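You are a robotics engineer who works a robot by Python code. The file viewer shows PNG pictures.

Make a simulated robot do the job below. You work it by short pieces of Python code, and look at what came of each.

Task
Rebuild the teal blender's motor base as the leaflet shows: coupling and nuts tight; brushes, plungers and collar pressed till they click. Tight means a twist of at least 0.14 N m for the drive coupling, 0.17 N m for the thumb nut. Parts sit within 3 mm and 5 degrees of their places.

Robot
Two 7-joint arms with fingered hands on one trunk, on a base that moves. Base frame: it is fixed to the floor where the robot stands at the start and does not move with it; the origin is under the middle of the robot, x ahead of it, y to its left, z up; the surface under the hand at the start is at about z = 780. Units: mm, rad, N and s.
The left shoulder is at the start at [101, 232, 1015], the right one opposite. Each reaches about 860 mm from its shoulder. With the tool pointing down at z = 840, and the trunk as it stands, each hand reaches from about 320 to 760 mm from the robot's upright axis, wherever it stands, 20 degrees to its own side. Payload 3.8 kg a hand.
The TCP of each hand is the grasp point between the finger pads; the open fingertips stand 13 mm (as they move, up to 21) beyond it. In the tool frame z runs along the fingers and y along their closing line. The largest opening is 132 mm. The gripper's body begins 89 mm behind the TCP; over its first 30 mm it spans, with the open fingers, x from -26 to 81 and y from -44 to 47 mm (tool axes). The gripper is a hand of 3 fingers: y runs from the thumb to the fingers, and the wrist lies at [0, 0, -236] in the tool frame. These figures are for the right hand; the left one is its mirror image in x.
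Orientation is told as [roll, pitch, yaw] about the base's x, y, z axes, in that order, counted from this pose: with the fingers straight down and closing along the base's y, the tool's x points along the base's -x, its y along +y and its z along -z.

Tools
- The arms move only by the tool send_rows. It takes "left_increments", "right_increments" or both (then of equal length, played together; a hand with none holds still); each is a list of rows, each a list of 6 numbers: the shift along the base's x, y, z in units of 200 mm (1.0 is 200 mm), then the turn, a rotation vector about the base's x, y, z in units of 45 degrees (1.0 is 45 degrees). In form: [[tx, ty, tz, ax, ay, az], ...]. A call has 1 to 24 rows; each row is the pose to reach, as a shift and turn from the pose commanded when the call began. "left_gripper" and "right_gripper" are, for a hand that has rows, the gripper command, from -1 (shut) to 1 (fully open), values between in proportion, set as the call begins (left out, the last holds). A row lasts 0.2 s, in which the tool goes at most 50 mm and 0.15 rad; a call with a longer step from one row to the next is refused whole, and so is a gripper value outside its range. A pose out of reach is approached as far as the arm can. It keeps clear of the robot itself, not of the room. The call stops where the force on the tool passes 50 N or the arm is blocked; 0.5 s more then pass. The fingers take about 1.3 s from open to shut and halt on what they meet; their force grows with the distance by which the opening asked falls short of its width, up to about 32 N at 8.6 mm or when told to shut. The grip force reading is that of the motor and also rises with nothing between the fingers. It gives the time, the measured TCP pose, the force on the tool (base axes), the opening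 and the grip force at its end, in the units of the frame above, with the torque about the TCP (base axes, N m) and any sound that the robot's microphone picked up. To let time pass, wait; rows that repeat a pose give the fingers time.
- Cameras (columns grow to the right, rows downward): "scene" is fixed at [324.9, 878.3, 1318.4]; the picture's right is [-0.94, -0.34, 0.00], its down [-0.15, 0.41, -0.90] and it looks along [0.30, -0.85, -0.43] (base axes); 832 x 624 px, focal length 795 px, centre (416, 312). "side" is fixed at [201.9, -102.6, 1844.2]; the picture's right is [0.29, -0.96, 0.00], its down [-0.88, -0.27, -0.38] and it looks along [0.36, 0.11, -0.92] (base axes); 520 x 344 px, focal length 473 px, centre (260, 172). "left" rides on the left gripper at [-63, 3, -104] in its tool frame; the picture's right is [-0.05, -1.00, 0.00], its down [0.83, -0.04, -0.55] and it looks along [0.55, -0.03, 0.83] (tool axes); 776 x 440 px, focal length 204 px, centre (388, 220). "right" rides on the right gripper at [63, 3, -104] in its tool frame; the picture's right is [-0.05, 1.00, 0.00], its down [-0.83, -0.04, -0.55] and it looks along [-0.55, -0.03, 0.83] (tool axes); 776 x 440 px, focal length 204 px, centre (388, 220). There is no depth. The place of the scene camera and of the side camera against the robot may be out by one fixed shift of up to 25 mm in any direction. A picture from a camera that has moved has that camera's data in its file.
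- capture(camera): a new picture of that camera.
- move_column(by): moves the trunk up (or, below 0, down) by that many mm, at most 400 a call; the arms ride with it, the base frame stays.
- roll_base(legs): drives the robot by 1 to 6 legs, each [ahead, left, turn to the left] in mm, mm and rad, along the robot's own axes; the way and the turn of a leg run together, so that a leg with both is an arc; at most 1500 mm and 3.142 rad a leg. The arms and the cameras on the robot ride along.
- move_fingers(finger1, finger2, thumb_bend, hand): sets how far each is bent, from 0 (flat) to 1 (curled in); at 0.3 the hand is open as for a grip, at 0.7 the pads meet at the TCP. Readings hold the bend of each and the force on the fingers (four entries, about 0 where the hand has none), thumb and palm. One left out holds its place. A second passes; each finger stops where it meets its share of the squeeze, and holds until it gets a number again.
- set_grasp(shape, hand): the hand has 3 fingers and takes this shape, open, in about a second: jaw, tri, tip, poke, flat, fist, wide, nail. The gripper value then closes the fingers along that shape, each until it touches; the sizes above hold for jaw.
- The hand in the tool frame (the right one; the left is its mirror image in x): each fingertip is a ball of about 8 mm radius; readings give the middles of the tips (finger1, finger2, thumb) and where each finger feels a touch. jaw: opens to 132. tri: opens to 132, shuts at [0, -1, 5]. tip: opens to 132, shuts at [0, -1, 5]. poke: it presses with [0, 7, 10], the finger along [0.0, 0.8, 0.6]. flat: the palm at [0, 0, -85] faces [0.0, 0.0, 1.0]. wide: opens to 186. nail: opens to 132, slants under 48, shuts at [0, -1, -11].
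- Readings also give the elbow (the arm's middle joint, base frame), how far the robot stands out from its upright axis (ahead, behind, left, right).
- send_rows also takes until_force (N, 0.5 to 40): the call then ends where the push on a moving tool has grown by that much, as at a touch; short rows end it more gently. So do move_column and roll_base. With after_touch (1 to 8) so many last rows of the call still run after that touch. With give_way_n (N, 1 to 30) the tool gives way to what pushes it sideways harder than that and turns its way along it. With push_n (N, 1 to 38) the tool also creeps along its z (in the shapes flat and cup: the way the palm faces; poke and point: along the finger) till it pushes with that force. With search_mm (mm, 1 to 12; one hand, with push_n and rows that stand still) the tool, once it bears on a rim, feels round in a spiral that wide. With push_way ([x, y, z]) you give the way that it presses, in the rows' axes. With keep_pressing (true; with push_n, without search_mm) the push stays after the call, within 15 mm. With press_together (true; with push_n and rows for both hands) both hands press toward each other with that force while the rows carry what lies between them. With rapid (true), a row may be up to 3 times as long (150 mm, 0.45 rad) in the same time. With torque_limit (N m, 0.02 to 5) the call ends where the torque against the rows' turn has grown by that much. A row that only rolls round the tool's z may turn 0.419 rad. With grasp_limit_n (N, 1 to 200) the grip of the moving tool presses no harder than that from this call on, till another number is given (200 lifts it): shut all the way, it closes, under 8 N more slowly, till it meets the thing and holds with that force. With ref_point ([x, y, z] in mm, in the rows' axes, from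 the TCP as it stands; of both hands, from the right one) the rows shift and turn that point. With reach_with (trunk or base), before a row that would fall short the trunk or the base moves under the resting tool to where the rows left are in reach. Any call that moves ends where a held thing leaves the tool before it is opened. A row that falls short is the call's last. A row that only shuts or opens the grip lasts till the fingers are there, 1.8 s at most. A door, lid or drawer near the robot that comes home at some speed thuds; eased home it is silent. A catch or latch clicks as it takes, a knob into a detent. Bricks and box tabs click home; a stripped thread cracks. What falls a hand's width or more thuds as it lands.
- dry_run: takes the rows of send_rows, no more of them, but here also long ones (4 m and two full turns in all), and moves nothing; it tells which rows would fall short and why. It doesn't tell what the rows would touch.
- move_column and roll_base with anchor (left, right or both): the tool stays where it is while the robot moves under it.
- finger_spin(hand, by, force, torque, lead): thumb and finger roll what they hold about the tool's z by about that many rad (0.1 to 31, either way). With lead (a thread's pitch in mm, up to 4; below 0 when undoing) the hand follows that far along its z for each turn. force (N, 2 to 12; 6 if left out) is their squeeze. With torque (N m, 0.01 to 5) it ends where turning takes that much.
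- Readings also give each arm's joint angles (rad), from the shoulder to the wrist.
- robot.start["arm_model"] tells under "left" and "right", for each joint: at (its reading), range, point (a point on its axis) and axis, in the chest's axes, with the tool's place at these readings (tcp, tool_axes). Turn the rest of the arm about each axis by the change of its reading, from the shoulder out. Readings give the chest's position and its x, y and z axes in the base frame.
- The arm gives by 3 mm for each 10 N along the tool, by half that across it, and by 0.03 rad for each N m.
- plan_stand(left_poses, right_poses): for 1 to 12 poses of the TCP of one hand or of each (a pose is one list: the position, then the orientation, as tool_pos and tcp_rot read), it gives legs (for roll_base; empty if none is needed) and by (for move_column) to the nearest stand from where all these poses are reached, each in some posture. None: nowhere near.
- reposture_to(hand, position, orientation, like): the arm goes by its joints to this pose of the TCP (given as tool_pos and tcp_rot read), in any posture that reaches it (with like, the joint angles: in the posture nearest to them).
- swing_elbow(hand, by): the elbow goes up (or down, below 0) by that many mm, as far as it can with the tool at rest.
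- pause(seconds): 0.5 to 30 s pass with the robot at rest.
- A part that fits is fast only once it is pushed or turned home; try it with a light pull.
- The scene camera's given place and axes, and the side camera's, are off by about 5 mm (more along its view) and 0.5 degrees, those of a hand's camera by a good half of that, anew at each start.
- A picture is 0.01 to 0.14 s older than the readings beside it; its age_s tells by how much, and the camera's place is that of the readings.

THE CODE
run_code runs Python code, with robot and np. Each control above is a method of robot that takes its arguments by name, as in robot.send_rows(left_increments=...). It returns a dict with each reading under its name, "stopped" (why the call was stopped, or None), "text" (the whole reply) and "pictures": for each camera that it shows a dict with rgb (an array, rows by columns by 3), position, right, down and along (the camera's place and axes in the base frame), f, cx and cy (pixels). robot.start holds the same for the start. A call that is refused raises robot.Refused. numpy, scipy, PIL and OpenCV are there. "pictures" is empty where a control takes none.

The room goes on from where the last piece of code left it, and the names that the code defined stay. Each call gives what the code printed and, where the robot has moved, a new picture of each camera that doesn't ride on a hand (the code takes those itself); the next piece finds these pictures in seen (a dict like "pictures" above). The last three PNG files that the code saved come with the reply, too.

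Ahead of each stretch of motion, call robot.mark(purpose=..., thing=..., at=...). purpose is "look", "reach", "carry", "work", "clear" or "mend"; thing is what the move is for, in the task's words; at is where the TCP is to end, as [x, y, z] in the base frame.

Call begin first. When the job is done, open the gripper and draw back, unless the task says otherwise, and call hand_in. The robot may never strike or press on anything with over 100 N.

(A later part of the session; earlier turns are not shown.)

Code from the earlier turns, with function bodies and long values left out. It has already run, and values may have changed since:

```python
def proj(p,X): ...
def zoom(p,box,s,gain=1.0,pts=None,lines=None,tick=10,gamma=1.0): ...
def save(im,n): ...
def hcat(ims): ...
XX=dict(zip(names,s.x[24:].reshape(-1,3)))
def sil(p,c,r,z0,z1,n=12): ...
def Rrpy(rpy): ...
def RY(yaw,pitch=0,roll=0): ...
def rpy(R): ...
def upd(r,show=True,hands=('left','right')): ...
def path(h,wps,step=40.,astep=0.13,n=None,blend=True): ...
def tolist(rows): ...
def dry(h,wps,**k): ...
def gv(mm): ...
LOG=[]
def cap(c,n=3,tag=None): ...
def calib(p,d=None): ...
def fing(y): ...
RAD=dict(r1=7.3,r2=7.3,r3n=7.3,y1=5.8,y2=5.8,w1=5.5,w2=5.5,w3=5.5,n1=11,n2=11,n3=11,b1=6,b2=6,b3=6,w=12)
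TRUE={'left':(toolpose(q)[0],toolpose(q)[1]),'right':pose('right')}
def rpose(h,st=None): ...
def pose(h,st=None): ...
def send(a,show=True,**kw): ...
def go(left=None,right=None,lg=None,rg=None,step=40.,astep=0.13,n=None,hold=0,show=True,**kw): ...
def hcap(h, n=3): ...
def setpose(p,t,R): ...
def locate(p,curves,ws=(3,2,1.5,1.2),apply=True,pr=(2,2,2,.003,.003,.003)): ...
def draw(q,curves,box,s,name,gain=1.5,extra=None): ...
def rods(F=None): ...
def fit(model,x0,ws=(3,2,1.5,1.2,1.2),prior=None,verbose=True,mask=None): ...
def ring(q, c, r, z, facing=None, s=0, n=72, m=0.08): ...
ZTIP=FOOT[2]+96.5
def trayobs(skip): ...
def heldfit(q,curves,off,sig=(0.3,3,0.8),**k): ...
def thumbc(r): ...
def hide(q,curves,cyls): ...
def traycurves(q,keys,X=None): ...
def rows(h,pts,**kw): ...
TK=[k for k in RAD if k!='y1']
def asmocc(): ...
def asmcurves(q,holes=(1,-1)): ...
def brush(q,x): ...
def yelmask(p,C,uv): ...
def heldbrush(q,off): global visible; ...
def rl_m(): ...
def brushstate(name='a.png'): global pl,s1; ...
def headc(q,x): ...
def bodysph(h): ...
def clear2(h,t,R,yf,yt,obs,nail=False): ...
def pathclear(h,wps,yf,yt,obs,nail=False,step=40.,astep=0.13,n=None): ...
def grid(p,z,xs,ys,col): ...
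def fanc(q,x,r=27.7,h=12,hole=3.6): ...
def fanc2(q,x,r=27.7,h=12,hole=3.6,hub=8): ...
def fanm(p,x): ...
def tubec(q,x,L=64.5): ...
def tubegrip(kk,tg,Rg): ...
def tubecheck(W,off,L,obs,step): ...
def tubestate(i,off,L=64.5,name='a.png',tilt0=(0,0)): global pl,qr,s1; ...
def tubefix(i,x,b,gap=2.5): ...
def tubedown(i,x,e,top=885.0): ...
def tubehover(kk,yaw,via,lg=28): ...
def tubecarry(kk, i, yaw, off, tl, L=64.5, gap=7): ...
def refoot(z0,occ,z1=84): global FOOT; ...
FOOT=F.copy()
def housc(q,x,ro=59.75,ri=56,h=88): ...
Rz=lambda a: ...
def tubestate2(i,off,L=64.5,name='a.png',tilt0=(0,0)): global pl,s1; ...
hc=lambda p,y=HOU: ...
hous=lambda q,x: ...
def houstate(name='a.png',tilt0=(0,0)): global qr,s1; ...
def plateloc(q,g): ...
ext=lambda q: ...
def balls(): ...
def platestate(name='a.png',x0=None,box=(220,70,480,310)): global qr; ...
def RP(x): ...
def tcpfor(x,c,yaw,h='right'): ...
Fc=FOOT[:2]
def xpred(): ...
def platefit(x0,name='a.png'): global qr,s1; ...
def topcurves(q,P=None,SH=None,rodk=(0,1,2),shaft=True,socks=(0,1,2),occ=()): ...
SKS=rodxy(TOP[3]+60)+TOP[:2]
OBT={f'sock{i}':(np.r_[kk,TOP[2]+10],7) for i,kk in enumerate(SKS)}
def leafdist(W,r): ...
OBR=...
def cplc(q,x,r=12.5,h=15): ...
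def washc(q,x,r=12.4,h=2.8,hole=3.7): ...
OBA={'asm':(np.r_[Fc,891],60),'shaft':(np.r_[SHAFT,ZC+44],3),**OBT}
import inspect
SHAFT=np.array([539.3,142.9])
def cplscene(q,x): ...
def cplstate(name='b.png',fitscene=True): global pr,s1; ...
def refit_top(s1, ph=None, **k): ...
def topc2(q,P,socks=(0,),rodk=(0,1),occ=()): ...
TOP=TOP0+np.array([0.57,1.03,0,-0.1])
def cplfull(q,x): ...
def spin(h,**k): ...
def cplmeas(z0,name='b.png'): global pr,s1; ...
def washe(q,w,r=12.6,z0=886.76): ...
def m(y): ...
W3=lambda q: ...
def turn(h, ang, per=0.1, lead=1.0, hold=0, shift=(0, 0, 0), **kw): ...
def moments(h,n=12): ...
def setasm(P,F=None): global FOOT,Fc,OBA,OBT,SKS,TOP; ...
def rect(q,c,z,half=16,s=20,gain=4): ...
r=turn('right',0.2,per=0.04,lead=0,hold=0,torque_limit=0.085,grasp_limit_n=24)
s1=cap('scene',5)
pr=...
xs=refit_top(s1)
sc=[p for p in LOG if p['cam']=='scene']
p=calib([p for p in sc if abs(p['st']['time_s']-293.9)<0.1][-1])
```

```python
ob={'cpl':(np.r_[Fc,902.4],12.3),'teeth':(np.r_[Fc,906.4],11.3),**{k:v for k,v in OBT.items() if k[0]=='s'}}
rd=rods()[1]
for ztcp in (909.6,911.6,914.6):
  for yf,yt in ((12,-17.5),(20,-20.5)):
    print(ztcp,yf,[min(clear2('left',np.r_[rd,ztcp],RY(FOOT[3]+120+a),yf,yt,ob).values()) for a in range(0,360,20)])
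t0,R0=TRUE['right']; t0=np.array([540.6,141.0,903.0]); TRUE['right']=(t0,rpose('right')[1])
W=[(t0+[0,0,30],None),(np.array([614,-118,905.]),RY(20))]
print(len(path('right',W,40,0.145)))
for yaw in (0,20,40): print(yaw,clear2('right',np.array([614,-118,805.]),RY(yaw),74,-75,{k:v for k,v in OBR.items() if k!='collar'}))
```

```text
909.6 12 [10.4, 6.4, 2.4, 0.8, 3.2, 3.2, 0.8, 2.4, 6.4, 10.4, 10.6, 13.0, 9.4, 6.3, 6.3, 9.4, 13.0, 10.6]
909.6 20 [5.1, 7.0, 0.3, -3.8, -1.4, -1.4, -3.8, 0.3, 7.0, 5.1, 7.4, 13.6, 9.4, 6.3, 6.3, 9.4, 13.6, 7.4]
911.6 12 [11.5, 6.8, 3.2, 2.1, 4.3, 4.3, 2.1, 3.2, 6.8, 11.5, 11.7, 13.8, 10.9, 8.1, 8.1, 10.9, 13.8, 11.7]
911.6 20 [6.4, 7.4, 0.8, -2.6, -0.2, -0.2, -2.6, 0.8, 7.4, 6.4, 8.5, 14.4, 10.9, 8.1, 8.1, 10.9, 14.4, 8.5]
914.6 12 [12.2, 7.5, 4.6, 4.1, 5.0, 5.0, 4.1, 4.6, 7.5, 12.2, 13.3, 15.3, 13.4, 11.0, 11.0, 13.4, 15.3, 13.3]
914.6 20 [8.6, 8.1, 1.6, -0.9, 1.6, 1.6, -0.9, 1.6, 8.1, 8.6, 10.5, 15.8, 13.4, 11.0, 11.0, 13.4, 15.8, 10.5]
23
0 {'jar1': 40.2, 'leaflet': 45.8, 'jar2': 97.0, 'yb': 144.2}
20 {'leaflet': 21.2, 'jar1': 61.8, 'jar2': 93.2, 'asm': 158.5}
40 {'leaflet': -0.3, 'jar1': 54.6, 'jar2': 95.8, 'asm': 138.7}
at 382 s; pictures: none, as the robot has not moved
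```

```python
for ztcp in (909.6,911.6,914.6):
  for yf,yt in ((12,17.5),(17,21),(20,21)):
    print(ztcp,yf,[min(clear2('left',np.r_[rd,ztcp],RY(FOOT[3]+120+a),yf,yt,ob).values()) for a in range(0,360,20)])
robot.mark(purpose='clear',thing='drive coupling',at=[614.,-118.,900.])
r=send({'right_increments':[[0]*6]*2,'right_gripper':gv(30)},grasp_limit_n=200)
print(r['right_fingertips'])
r=rows('right',[[0,0,6],[0,0,20]])
W=[(TRUE['right'][0]+[3,-10,12],RY(-135)),(np.array([614,-118,900.]),RY(5))]
print(pathclear('right',W,74,75,{**OBR,**OBA}))
d=dry('right',W,astep=0.145)
if 'every row' in d['text']:
    r=go(right=W,rg=132,astep=0.145)
s1=cap('scene',5); xs=refit_top(s1,socks=(0,2),rodk=(0,1,2)); print(r['right_joint angles'])
```

```text
909.6 12 [9.5, 8.3, 2.2, 0.1, 2.7, 9.0, 9.5, 10.2, 8.3, 4.3, 1.0, 1.7, 5.5, 1.5, 1.2, 4.7, 8.8, 10.3]
909.6 17 [7.0, 7.5, 0.4, -2.3, 1.0, 8.3, 7.0, 7.3, 8.3, 3.3, -1.3, -1.2, 3.1, -1.4, -1.0, 3.8, 8.1, 7.4]
909.6 20 [7.0, 7.5, 0.4, -2.3, 1.0, 8.3, 7.0, 5.6, 6.1, 3.0, -2.7, -3.2, 1.4, -3.3, -2.2, 3.7, 5.8, 5.8]
911.6 12 [10.9, 8.9, 3.4, 1.4, 3.8, 9.6, 10.9, 11.5, 8.7, 4.8, 2.2, 3.1, 6.8, 2.9, 2.4, 5.2, 9.2, 11.5]
911.6 17 [8.2, 8.0, 1.4, -1.0, 1.9, 8.7, 8.2, 8.4, 9.5, 3.9, -0.3, 0.1, 4.2, -0.1, -0.0, 4.4, 9.3, 8.6]
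911.6 20 [8.2, 8.0, 1.4, -1.0, 1.9, 8.7, 8.2, 6.8, 7.3, 3.6, -1.8, -2.0, 2.5, -2.2, -1.4, 4.2, 7.1, 7.1]
914.6 12 [12.8, 10.0, 5.1, 3.3, 5.4, 10.6, 12.8, 13.3, 9.5, 5.7, 4.0, 5.2, 8.8, 5.0, 4.1, 6.1, 9.9, 13.3]
914.6 17 [10.1, 8.8, 2.9, 0.8, 3.4, 9.5, 10.1, 10.4, 10.6, 4.5, 1.2, 2.0, 6.0, 1.8, 1.4, 5.0, 11.3, 10.5]
914.6 20 [10.1, 8.8, 2.9, 0.8, 3.4, 9.5, 10.1, 9.0, 9.4, 4.2, -0.5, -0.2, 4.1, -0.4, -0.2, 4.9, 9.2, 9.2]
t 383.1 stopped: None
   left_mean force [0.23, 0.21, -0.24]
   right_mean force [1.07, -0.22, -1.09]
   right joints allow a turn about the tool's z of [0.524, -5.411]
   right [537.7, 141.7, 903.9] [   0.06   -0.17 -149.2 ] F [0.6, 0.0, -0.5] M [0.02, 0.0, -0.03] gap 30.6 gf 0.0 ff [0.0, 0.0, 0.0, 0.1, 0.0, 0.0]
   est right [540.6 141.  903. ] [   0.23   -0.23 -148.85]
[[11.8, 24.1, 5.2], [-12.5, 22.8, 4.4], [0.0, -23.9, 3.7]]
t 384.0 stopped: None
   right joints allow a turn about the tool's z of [0.524, -5.411]
   right [538.9, 142.3, 925.0] [   0.06   -0.17 -149.2 ] F [0.2, 0.1, 0.5] M [0.01, 0.0, 0.01] gap 30.5 gf 0.0 ff [0.0, 0.0, 0.1, 0.0, 0.0, 0.0]
   est right [540.54 141.04 923.07] [   0.22   -0.23 -148.87]
(23, {'asm': (23.3, array([541., 141., 924.])), 'sock1': (26.9, array([550., 108., 932.])), 'sock2': (29.7, array([541., 141., 924.])), 'rod1': (31.0, array([541., 141., 924.]))})
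21 every row is in reach
right fingertips at the last pose, as now bent (base frame): [[598.0, -96.0, 896.0], [622.0, -94.0, 896.0], [614.0, -142.0, 897.0]]
t 388.6 stopped: None
   right joints allow a turn about the tool's z of [3.491, -2.443]
   right [612.4, -119.2, 900.7] [-0.06 -0.11  4.7 ] F [0.8, -0.6, 0.1] M [0.01, 0.03, -0.01] gap 129.6 gf 0.0 ff [0.0, 0.1, 0.1, 0.1, 0.1, 0.1]
   est right [ 613.36 -118.48  900.28] [-0.02 -0.05  4.88]
fit [538.26 138.73  18.62] n 244 medres 0.28
[2.107, 0.99, -1.098, 1.62, 1.712, -1.812, -0.52]
at 389 s; pictures: scene, side
```

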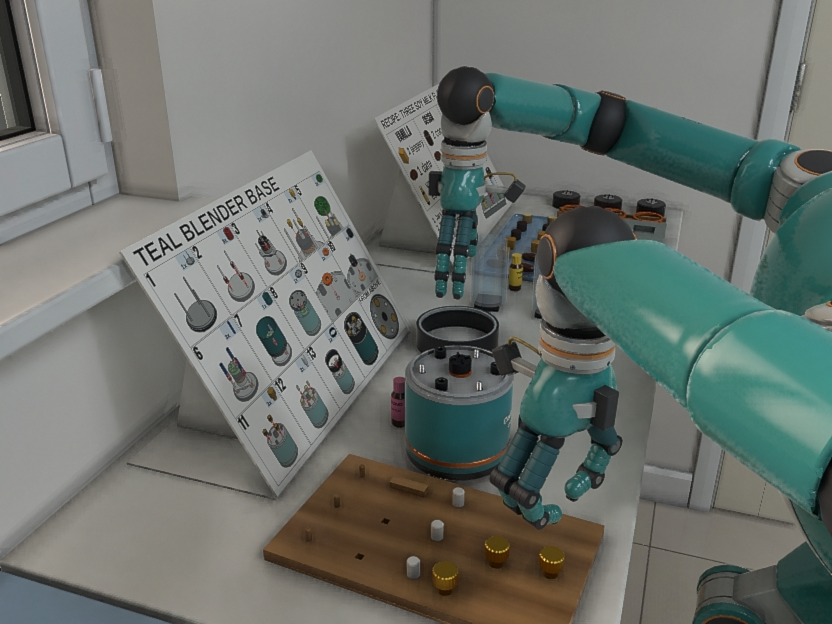

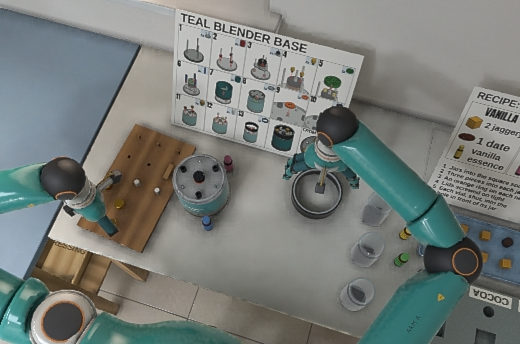

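```python
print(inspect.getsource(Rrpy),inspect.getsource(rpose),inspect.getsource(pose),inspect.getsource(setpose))
R0=np.diag([-1.,1.,-1.])
TRUE['right']=(TRUE['right'][0],RY(4.88,-0.05,-0.02)); print(TRUE['right'][1],rpose('right')[1],np.degrees(rpy(TRUE['left'][1])))
for ztcp in (909.6,911.6,914.6):
  for yf,yt in ((12,17.5),(17,21),(20,21)):
    print(ztcp,yf,[min(clear2('left',np.r_[rd,ztcp],RY(FOOT[3]+120+a),yf,yt,ob).values()) for a in range(0,360,20)])
setasm([xs[0]+0.3,xs[1]-0.1,886.76,xs[2]],[xs[0]+0.3,xs[1]-0.1,799.15,xs[2]])
u=proj(s1,TOP[:3]); un=proj(s1,XX['n2'])
save(draw(s1,topcurves(s1,shaft=False),(u[0]-60,u[1]-35,u[0]+60,u[1]+40),14,None,1.5),'a.png')
save(zoom(s1,(390,480,580,605),9,1.8),'b.png')
```

```text
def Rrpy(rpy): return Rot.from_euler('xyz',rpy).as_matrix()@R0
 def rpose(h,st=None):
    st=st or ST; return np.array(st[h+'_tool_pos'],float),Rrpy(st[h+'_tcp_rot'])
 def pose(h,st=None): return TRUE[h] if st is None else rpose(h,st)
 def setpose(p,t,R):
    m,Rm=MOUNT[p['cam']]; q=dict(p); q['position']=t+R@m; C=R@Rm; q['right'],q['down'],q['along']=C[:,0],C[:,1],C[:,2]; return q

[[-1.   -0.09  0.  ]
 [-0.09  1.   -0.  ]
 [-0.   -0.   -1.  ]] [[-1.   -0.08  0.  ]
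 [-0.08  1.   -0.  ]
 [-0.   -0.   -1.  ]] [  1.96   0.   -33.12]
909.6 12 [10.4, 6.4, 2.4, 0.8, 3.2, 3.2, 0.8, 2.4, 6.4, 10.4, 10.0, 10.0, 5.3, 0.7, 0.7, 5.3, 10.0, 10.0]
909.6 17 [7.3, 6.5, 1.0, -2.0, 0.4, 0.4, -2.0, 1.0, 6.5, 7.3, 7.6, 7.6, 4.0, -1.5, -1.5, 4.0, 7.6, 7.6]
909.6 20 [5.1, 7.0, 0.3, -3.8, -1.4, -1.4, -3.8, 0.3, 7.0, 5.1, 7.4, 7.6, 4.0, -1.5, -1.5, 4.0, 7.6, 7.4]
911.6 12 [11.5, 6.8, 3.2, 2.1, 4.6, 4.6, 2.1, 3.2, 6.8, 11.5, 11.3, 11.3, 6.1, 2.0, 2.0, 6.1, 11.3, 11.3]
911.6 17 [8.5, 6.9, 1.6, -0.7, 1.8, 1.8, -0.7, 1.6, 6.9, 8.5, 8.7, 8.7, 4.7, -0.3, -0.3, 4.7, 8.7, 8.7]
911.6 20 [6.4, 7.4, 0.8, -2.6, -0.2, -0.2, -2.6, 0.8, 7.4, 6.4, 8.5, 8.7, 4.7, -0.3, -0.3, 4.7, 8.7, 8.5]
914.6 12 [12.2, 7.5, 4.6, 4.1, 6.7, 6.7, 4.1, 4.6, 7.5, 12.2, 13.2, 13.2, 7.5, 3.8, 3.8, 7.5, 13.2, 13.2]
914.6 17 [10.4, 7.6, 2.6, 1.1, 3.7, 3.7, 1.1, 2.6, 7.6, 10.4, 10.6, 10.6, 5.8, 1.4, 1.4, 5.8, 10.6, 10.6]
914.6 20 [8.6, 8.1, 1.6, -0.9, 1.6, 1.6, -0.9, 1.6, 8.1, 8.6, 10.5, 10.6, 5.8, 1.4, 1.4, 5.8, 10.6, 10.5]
at 389 s; pictures: a.png, b.png
```

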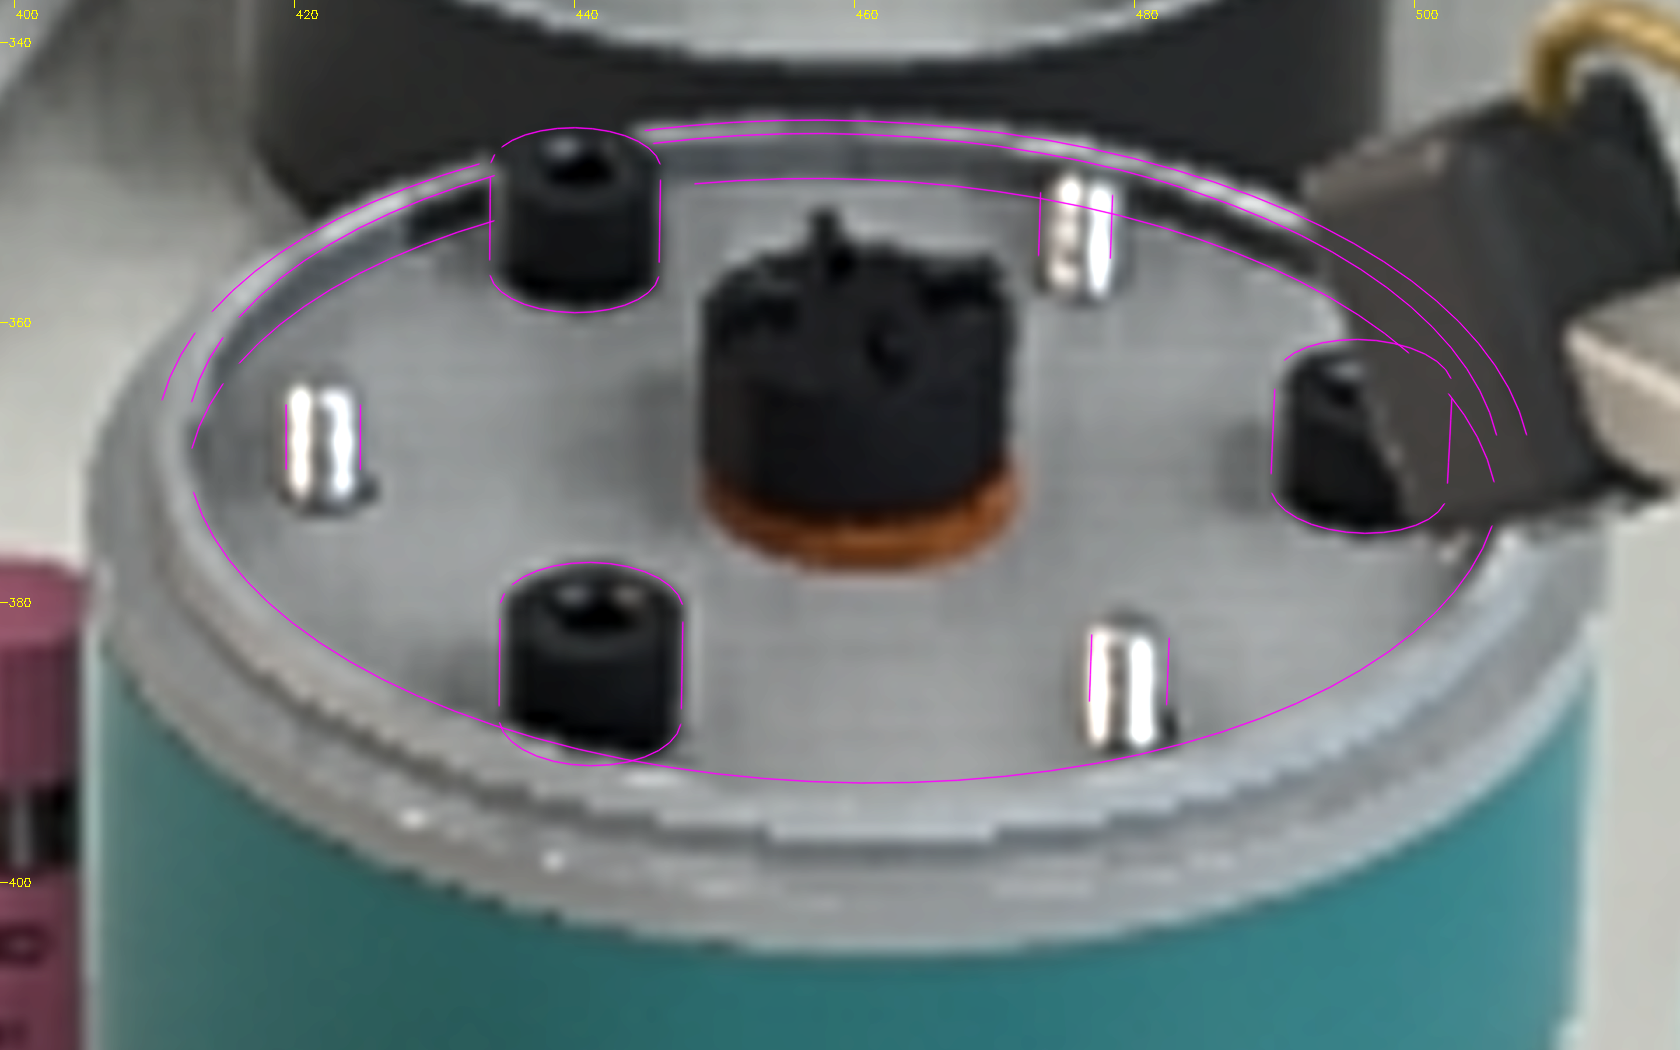

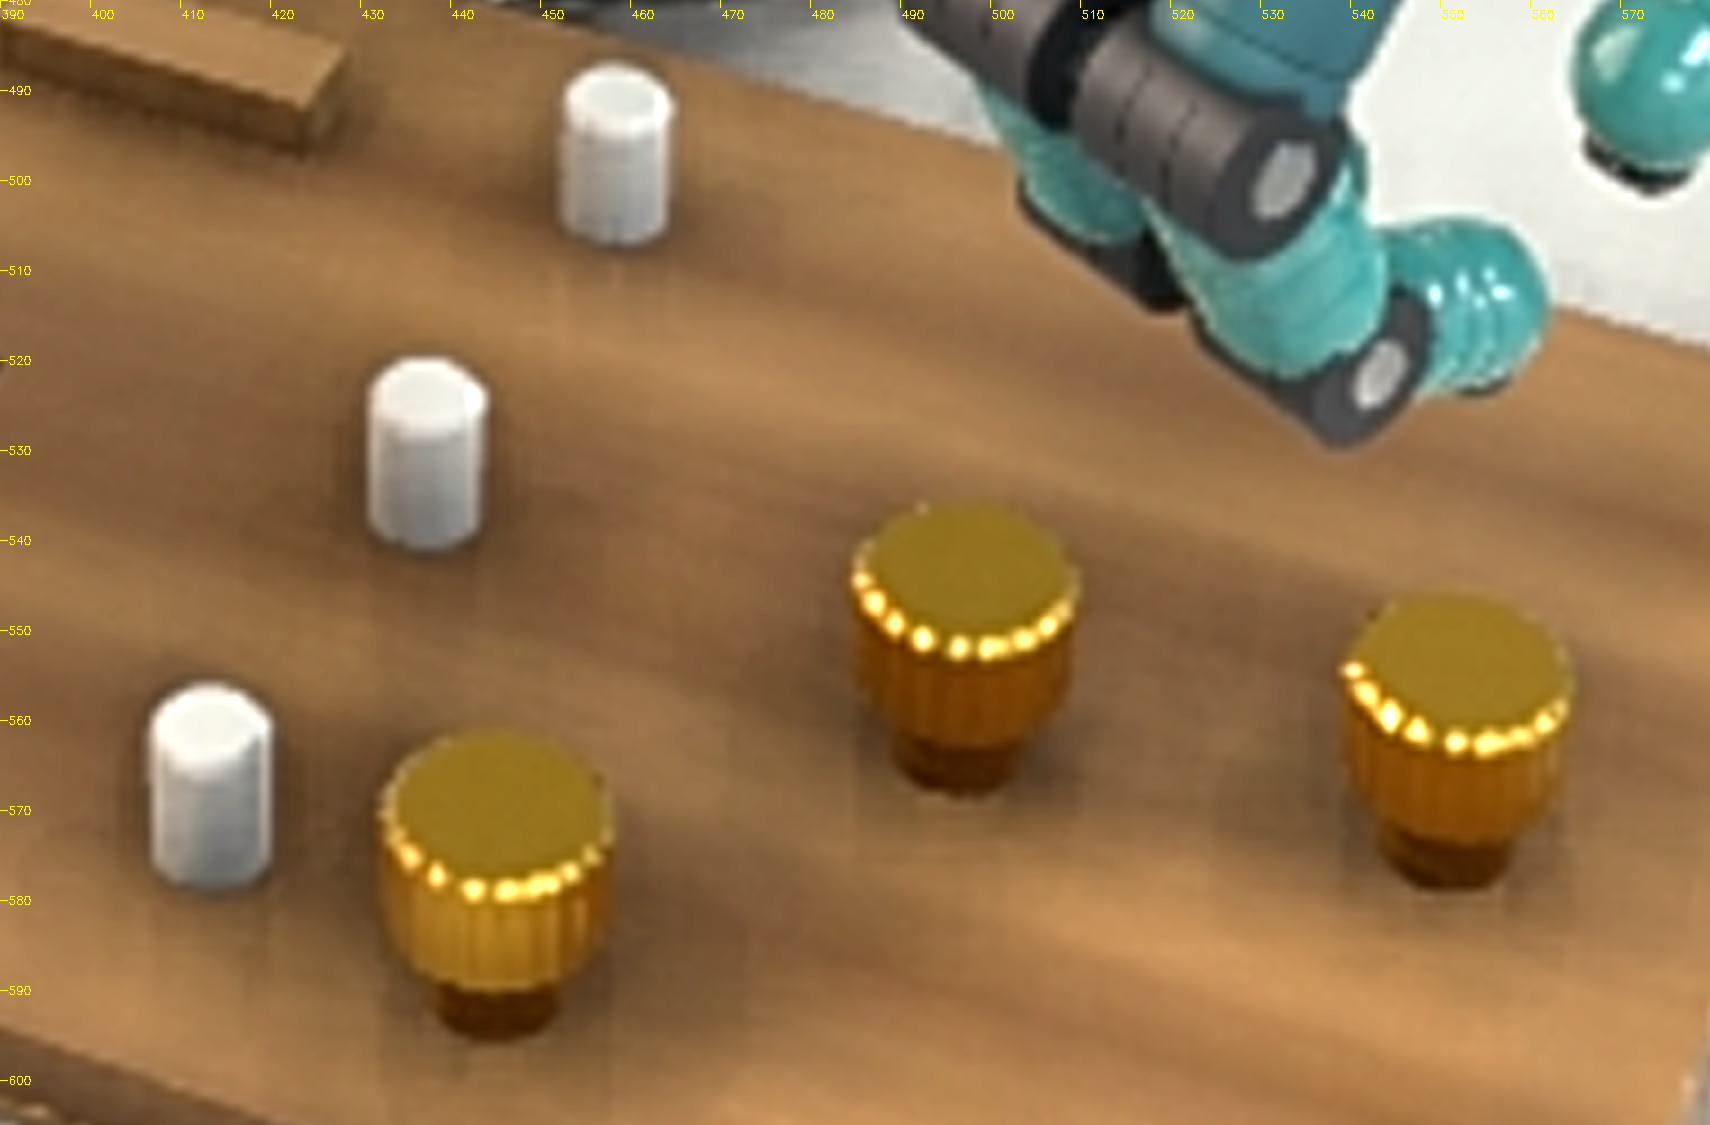

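```python
def nutc(q,x,G=None,top=True):
    rh,hh,rs,H=NG if G is None else G
    o=([ring(q,x[:2],rh-0.3,x[2]-0.3,False,0,48,m=0.2)] if top else [])+sil(q,x[:2],rh,x[2]-hh+1.5,x[2]-2,6)+[ring(q,x[:2],rh-0.3,x[2]-hh,True,0,48)]
    st=hide(q,[ring(q,x[:2],rs,x[2]-H,True,0,36)]+sil(q,x[:2],rs,x[2]-H+0.5,x[2]-hh-1,8),[(x[:2],rh+0.3,x[2]-hh-0.6,x[2])])
    return o+st
NG=np.array([10.8,14,6.5,23.8])
ql=locate(hcap('left',4),lambda q:traycurves(q,TK))
def m(g): return [(q,C) for q in (s1,ql) for i,k in enumerate(('n1','n2','n3')) for C in nutc(q,np.r_[g[5+2*i:7+2*i],g[4]],g[:4])]
g=fit(m,np.r_[NG,816.8,XX['n1'][:2],XX['n2'][:2],XX['n3'][:2]],prior=[1,2,1,1,0.5]+[1]*6,ws=(2,1.5,1.2,1.2))
NG=g[:4]
cs=lambda q:[C for i in range(3) for C in nutc(q,np.r_[g[5+2*i:7+2*i],g[4]])]
save(draw(s1,cs(s1),(420,525,580,605),11,None,1.8),'b.png'); save(draw(ql,cs(ql),(240,70,430,200),9,None,1.5),'a.png')
```

```text
locate shift [ 0.02  2.1  -0.51] [-0.36 -0.1  -0.27] -> tool [398.16 313.64 870.88] [  1.71  -0.28 -33.38]
fit [ 10.67  14.31   6.71  24.45 817.19 484.02 362.15 448.6  314.61 398.05 311.44] n 374 medres 0.15
at 389 s; pictures: b.png, a.png
```

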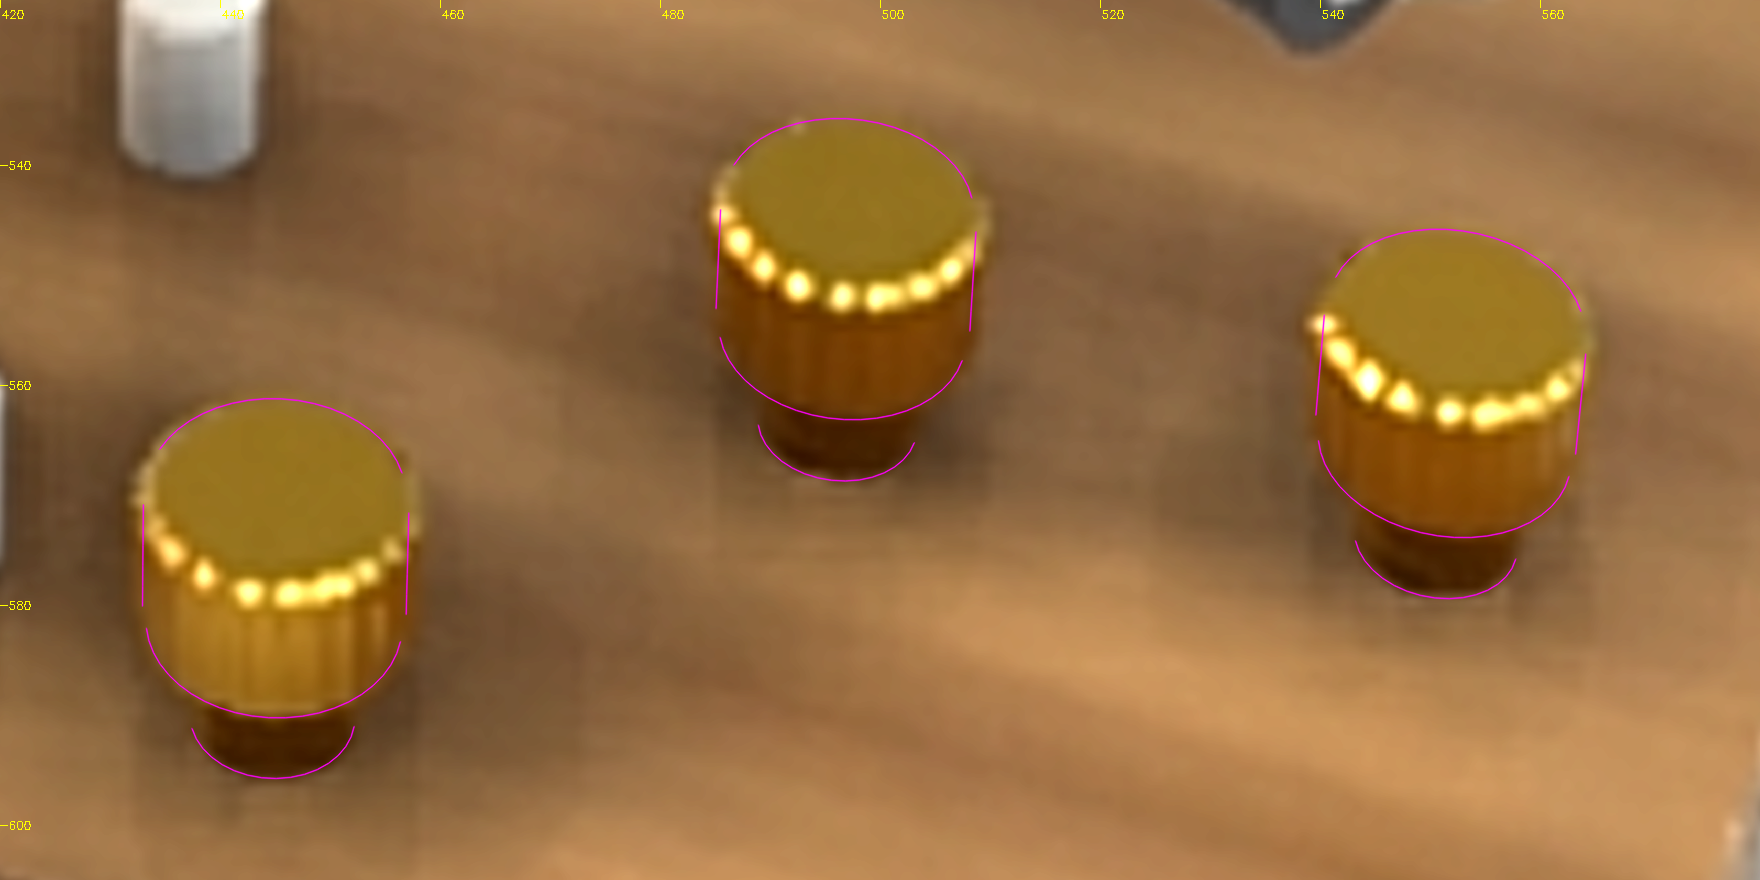

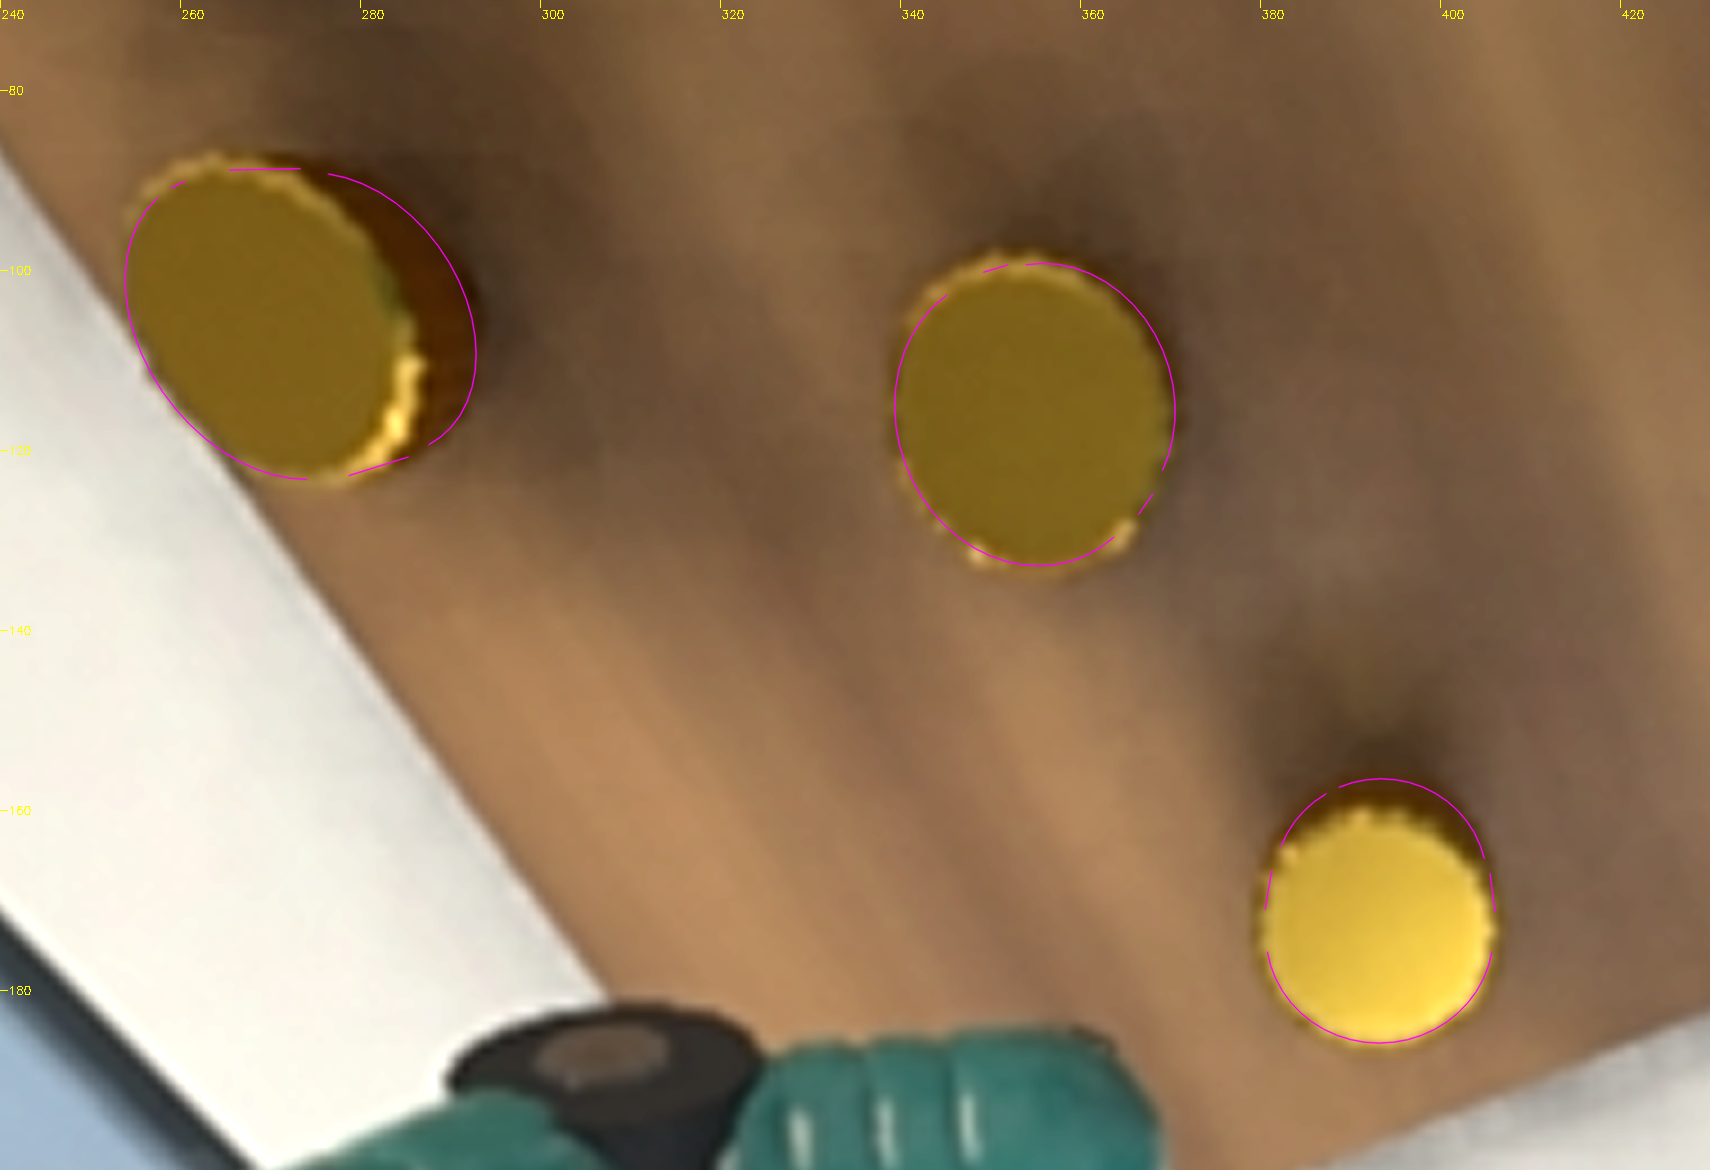

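```python
NG=np.array([10.85,14,6.6,24.]); 
for i,k in enumerate(('n1','n2','n3')): XX[k]=np.r_[g[5+2*i:7+2*i],817.0]
OFFN=np.array([0,2.2,0.3])
TRUE['left']=(np.array([397.9,312.5,871.3]),RY(-33.2,-0.1,1.85))
Rn=RY(0,0,2.5); tn=XX['n3']-Rn@OFFN
W=[(tn+[0,0,22],Rn),(tn,Rn)]
d=dry('left',W,step=15); print(pathclear('left',W,27,27,trayobs(['n3'])))
if 'every row' in d['text']:
    robot.mark(purpose='reach',thing='thumb nut',at=[float(v) for v in tn])
    r=robot.set_grasp(shape='tip',hand='left'); upd(r,True,['left'])
    r=go(left=W,lg=36,step=12,hold=1,grasp_limit_n=200)
    ql=locate(hcap('left',4),lambda q:traycurves(q,[k for k in TK if k!='n3']),apply=False); ql=hcap('left',4)
    c,o=heldfit(ql,nutc,OFFN,sig=(2,2,1)); print(r['left_fingertips'],r['left_joint angles'])
    save(draw(ql,nutc(ql,c),(320,150,460,260),8,None,1.3),'a.png')
```

```text
8 every row is in reach
left fingertips at the last pose, as now bent (base frame): [[410.0, 327.0, 829.0], [386.0, 327.0, 828.0], [398.0, 287.0, 829.0]]
(7, {'n3': (8.9, array([398., 309., 820.])), 'n2': (25.5, array([398., 309., 820.])), 'n1': (57.4, array([398., 309., 817.])), 'w3': (94.0, array([398., 309., 817.]))})
t 389.5 stopped: None
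   left [397.1, 312.5, 871.4] [  1.89   0.11 -33.29] F [0.0, -0.8, -0.4] M [0.01, 0.02, -0.04] gap 128.3 gf 0.1 ff [0.1, 0.0, 0.0, 0.0, 0.0, 0.1]
t 391.7 stopped: None
   left joints allow a turn about the tool's z of [2.443, -3.84]
   left [397.3, 309.1, 817.5] [ 2.41  0.34 -0.34] F [-0.5, 0.6, -0.5] M [-0.02, 0.0, 0.01] gap 36.4 gf 0.1 ff [0.0, 0.1, 0.0, 0.1, 0.0, 0.0]
   est left [397.9  309.2  817.26] [ 2.48  0.07 -0.07]
   locate shift [ 0.16  1.27 -0.92] [ 0.02 -0.01  0.11] -> tool [398.08 310.39 816.34] [2.5  0.06 0.04]
fit [-0.98  1.19 -0.52] n 47 medres 0.15
   in tool [-0.98  1.19 -0.52]
[[-12.4, 25.9, 4.4], [12.1, 25.4, 4.4], [-0.4, -28.9, 4.2]] [1.162, 1.965, -0.485, 2.515, -1.3, 1.407, -0.532]
at 392 s; pictures: scene, side, a.png
```

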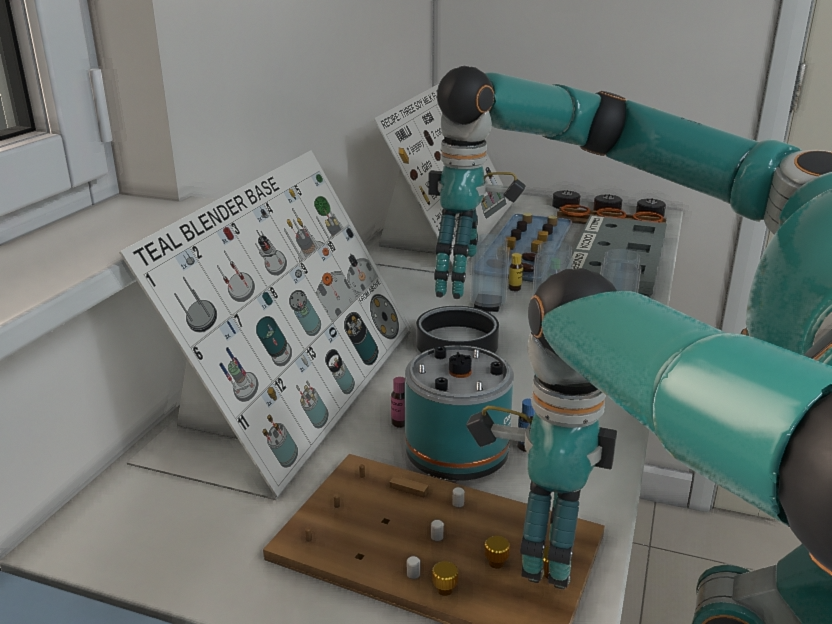

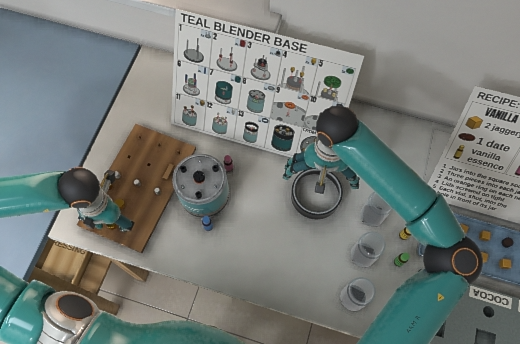

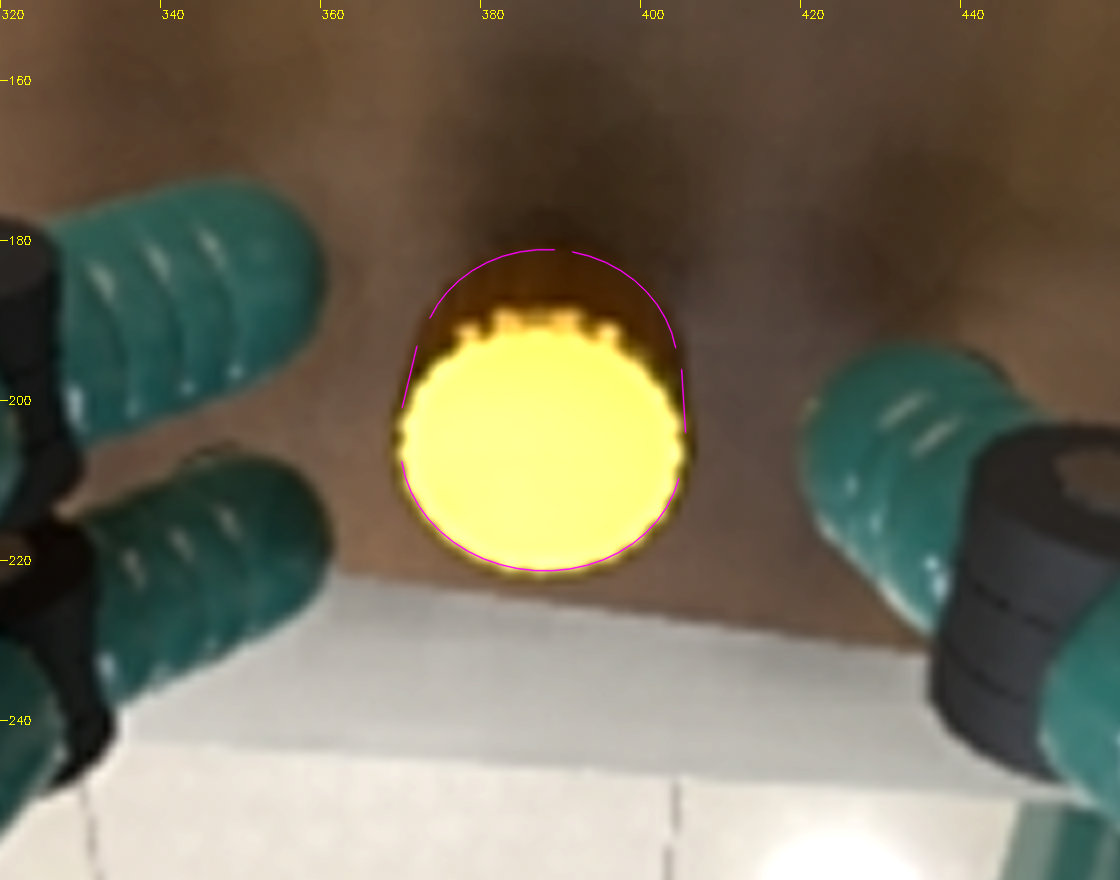

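```python
r=send({'left_increments':tolist([[0.5/200,-0.7/200,0,0,0,0]]*3),'left_gripper':gv(5)},grasp_limit_n=9); print(r['left_fingertips'])
ql=hcap('left',3); c,o=heldfit(ql,nutc,OFFN,sig=(2,2,1)); A=draw(ql,nutc(ql,c),(340,160,440,240),8,None,1.3)
robot.mark(purpose='carry',thing='thumb nut',at=[float(rods()[2][0]),float(rods()[2][1]),928.])
if r['left_finger_gap']>10:
    r=rows('left',[[0,0,2],[0,0,7],[0,0,14],[0,0,24]]); print(r['left_fingertips'])
    ql=hcap('left',3); c,o=heldfit(ql,nutc,OFFN,sig=(2,2,1)); s1=cap('scene',4); u=proj(s1,c)
    save(hcat([A,draw(ql,nutc(ql,c),(340,160,440,240),8,None,1.3)]),'a.png')
```

```text
t 393.0 stopped: None
   left_mean force [-0.33, -0.5, 0.29]
   left_touch [[-8.1, 10.0, 5.0], [8.4, 11.0, 4.8], [0.2, -9.1, 4.9]]
   right_mean force [0.01, 0.35, -0.01]
   left joints allow a turn about the tool's z of [2.443, -3.84]
   left [398.9, 308.1, 817.1] [ 2.41  0.34 -0.34] F [-0.2, 0.6, 0.0] M [0.0, 0.01, -0.01] gap 15.3 gf 9.1 ff [3.8, 4.0, 0.0, 0.0, 7.7, 0.0]
   est left [398.4  308.5  817.26] [ 2.48  0.07 -0.07]
[[-12.0, 15.2, 5.5], [11.2, 14.9, 4.7], [-0.7, -16.0, 3.8]]
fit [-0.55  2.15 -2.38] n 37 medres 0.10
   in tool [-0.55  2.15 -2.38]
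t 394.3 stopped: None
   left_touch [[-8.3, 10.7, 4.4], [8.0, 11.0, 5.1], [-0.2, -8.3, 3.8]]
   left joints allow a turn about the tool's z of [2.443, -3.84]
   left [398.8, 307.6, 841.6] [ 2.41  0.34 -0.23] F [-0.6, 0.7, -0.3] M [0.01, 0.0, 0.02] gap 15.5 gf 8.7 ff [3.8, 4.1, 0.0, 0.0, 7.8, 0.0]
   est left [398.42 308.47 841.28] [ 2.48  0.08 -0.08]
[[-12.0, 15.2, 5.5], [11.2, 14.9, 4.7], [-0.7, -16.0, 3.8]]
fit [-0.9   2.2  -2.61] n 40 medres 0.17
   in tool [-0.9   2.2  -2.61]
at 394 s; pictures: scene, side, a.png
```

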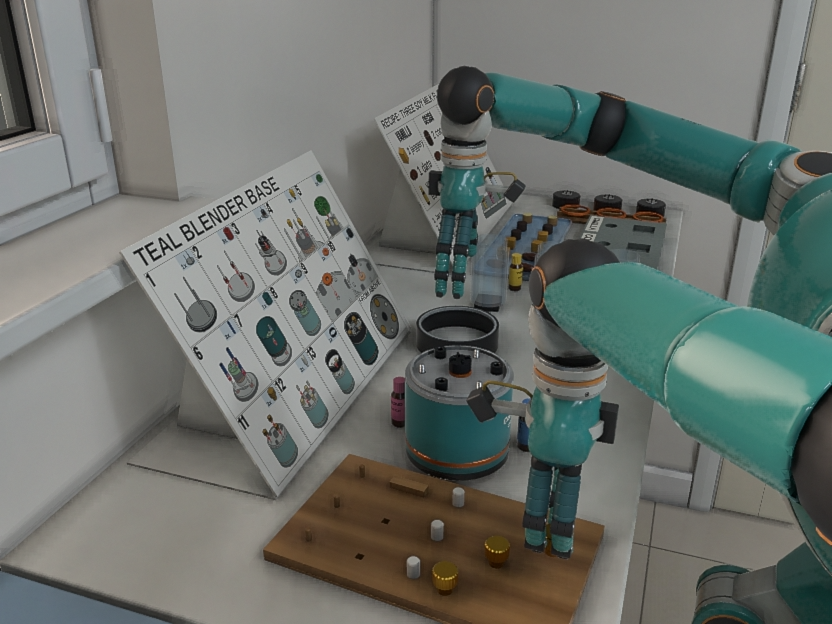

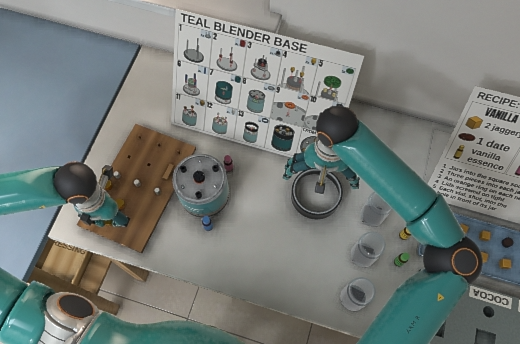

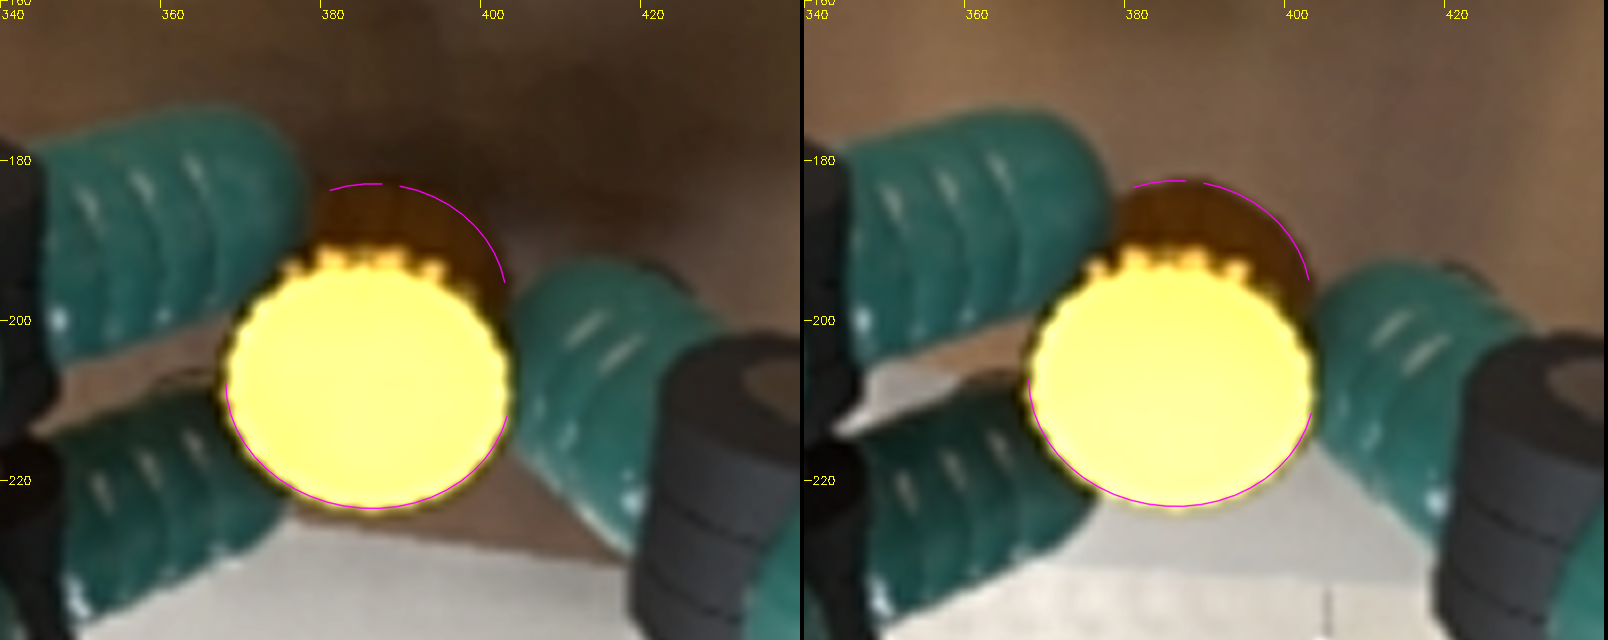

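```python
OFFH=np.array([-0.2,2.2,-1.5])
def tocarry(ri,yaw,zb=10):
    Rt=RY(yaw,0,2.5); tt=np.r_[rods()[ri],ZTIP+zb+24]-Rt@OFFH; t1=TRUE['left'][0]
    dirv=(tt-t1)[:2]; L=np.linalg.norm(dirv); dirv/=L
    y1=np.degrees(rpy(TRUE['left'][1]))[2]
    W=[(np.r_[t1[:2]+dirv*min(35,L*0.15),905],RY(y1+(yaw-y1)*0.25,0,2.5)),(np.r_[t1[:2]+dirv*min(100,L*0.4),945],RY(y1+(yaw-y1)*0.55,0,2.5)),(np.r_[tt[:2]-dirv*20,942],RY(y1+(yaw-y1)*0.95,0,2.5)),(tt,Rt)]
    return W
W=tocarry(2,100)
print(pathclear('left',W,15,16,{**OBA,**trayobs(['n3'])},astep=0.14)); d=dry('left',W,astep=0.14)
if 'every row' in d['text']:
    r=go(left=W,astep=0.14); print(r['left_joint angles'],r['left_elbow'])
    TK.remove('n3'); RAD.pop('n3')
    t,R=TRUE['left']; c=t+R@OFFH
    ql=hcap('left',4); s1=cap('scene',5); u=proj(s1,c)
    save(draw(ql,nutc(ql,c)+topcurves(ql,shaft=False),(280,50,500,260),5,None,1.2),'a.png')
    save(draw(s1,nutc(s1,c)+topcurves(s1,shaft=False),(u[0]-70,u[1]-25,u[0]+50,u[1]+75),10,None,1.5),'b.png')
```

```text
(14, {'n3': (14.5, array([399., 308., 843.])), 'cpl': (19.5, array([523., 114., 938.])), 'sock2': (22.4, array([533.,  99., 928.])), 'rod2': (22.6, array([533.,  99., 928.]))})
14 every row is in reach
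left fingertips at the last pose, as now bent (base frame): [[515.0, 107.0, 924.0], [520.0, 84.0, 924.0], [548.0, 101.0, 924.0]]
t 397.5 stopped: None
   left_touch [[-7.7, 10.2, 4.7], [7.9, 10.1, 4.9], [0.4, -9.1, 4.8]]
   left joints allow a turn about the tool's z of [4.538, -1.571]
   left [532.5, 99.4, 928.2] [ 2.64  0.4  99.98] F [-0.5, -0.8, -0.3] M [-0.01, -0.01, 0.01] gap 15.5 gf 9.1 ff [4.1, 4.2, 0.0, 0.0, 7.6, 0.1]
   est left [532.58  98.98 928.11] [ 2.55  0.16 99.99]
[2.208, 1.054, -1.131, 1.854, -1.232, 1.778, 1.531] [451.2, 378.8, 1095.8]
at 397 s; pictures: scene, side, a.png, b.png
```

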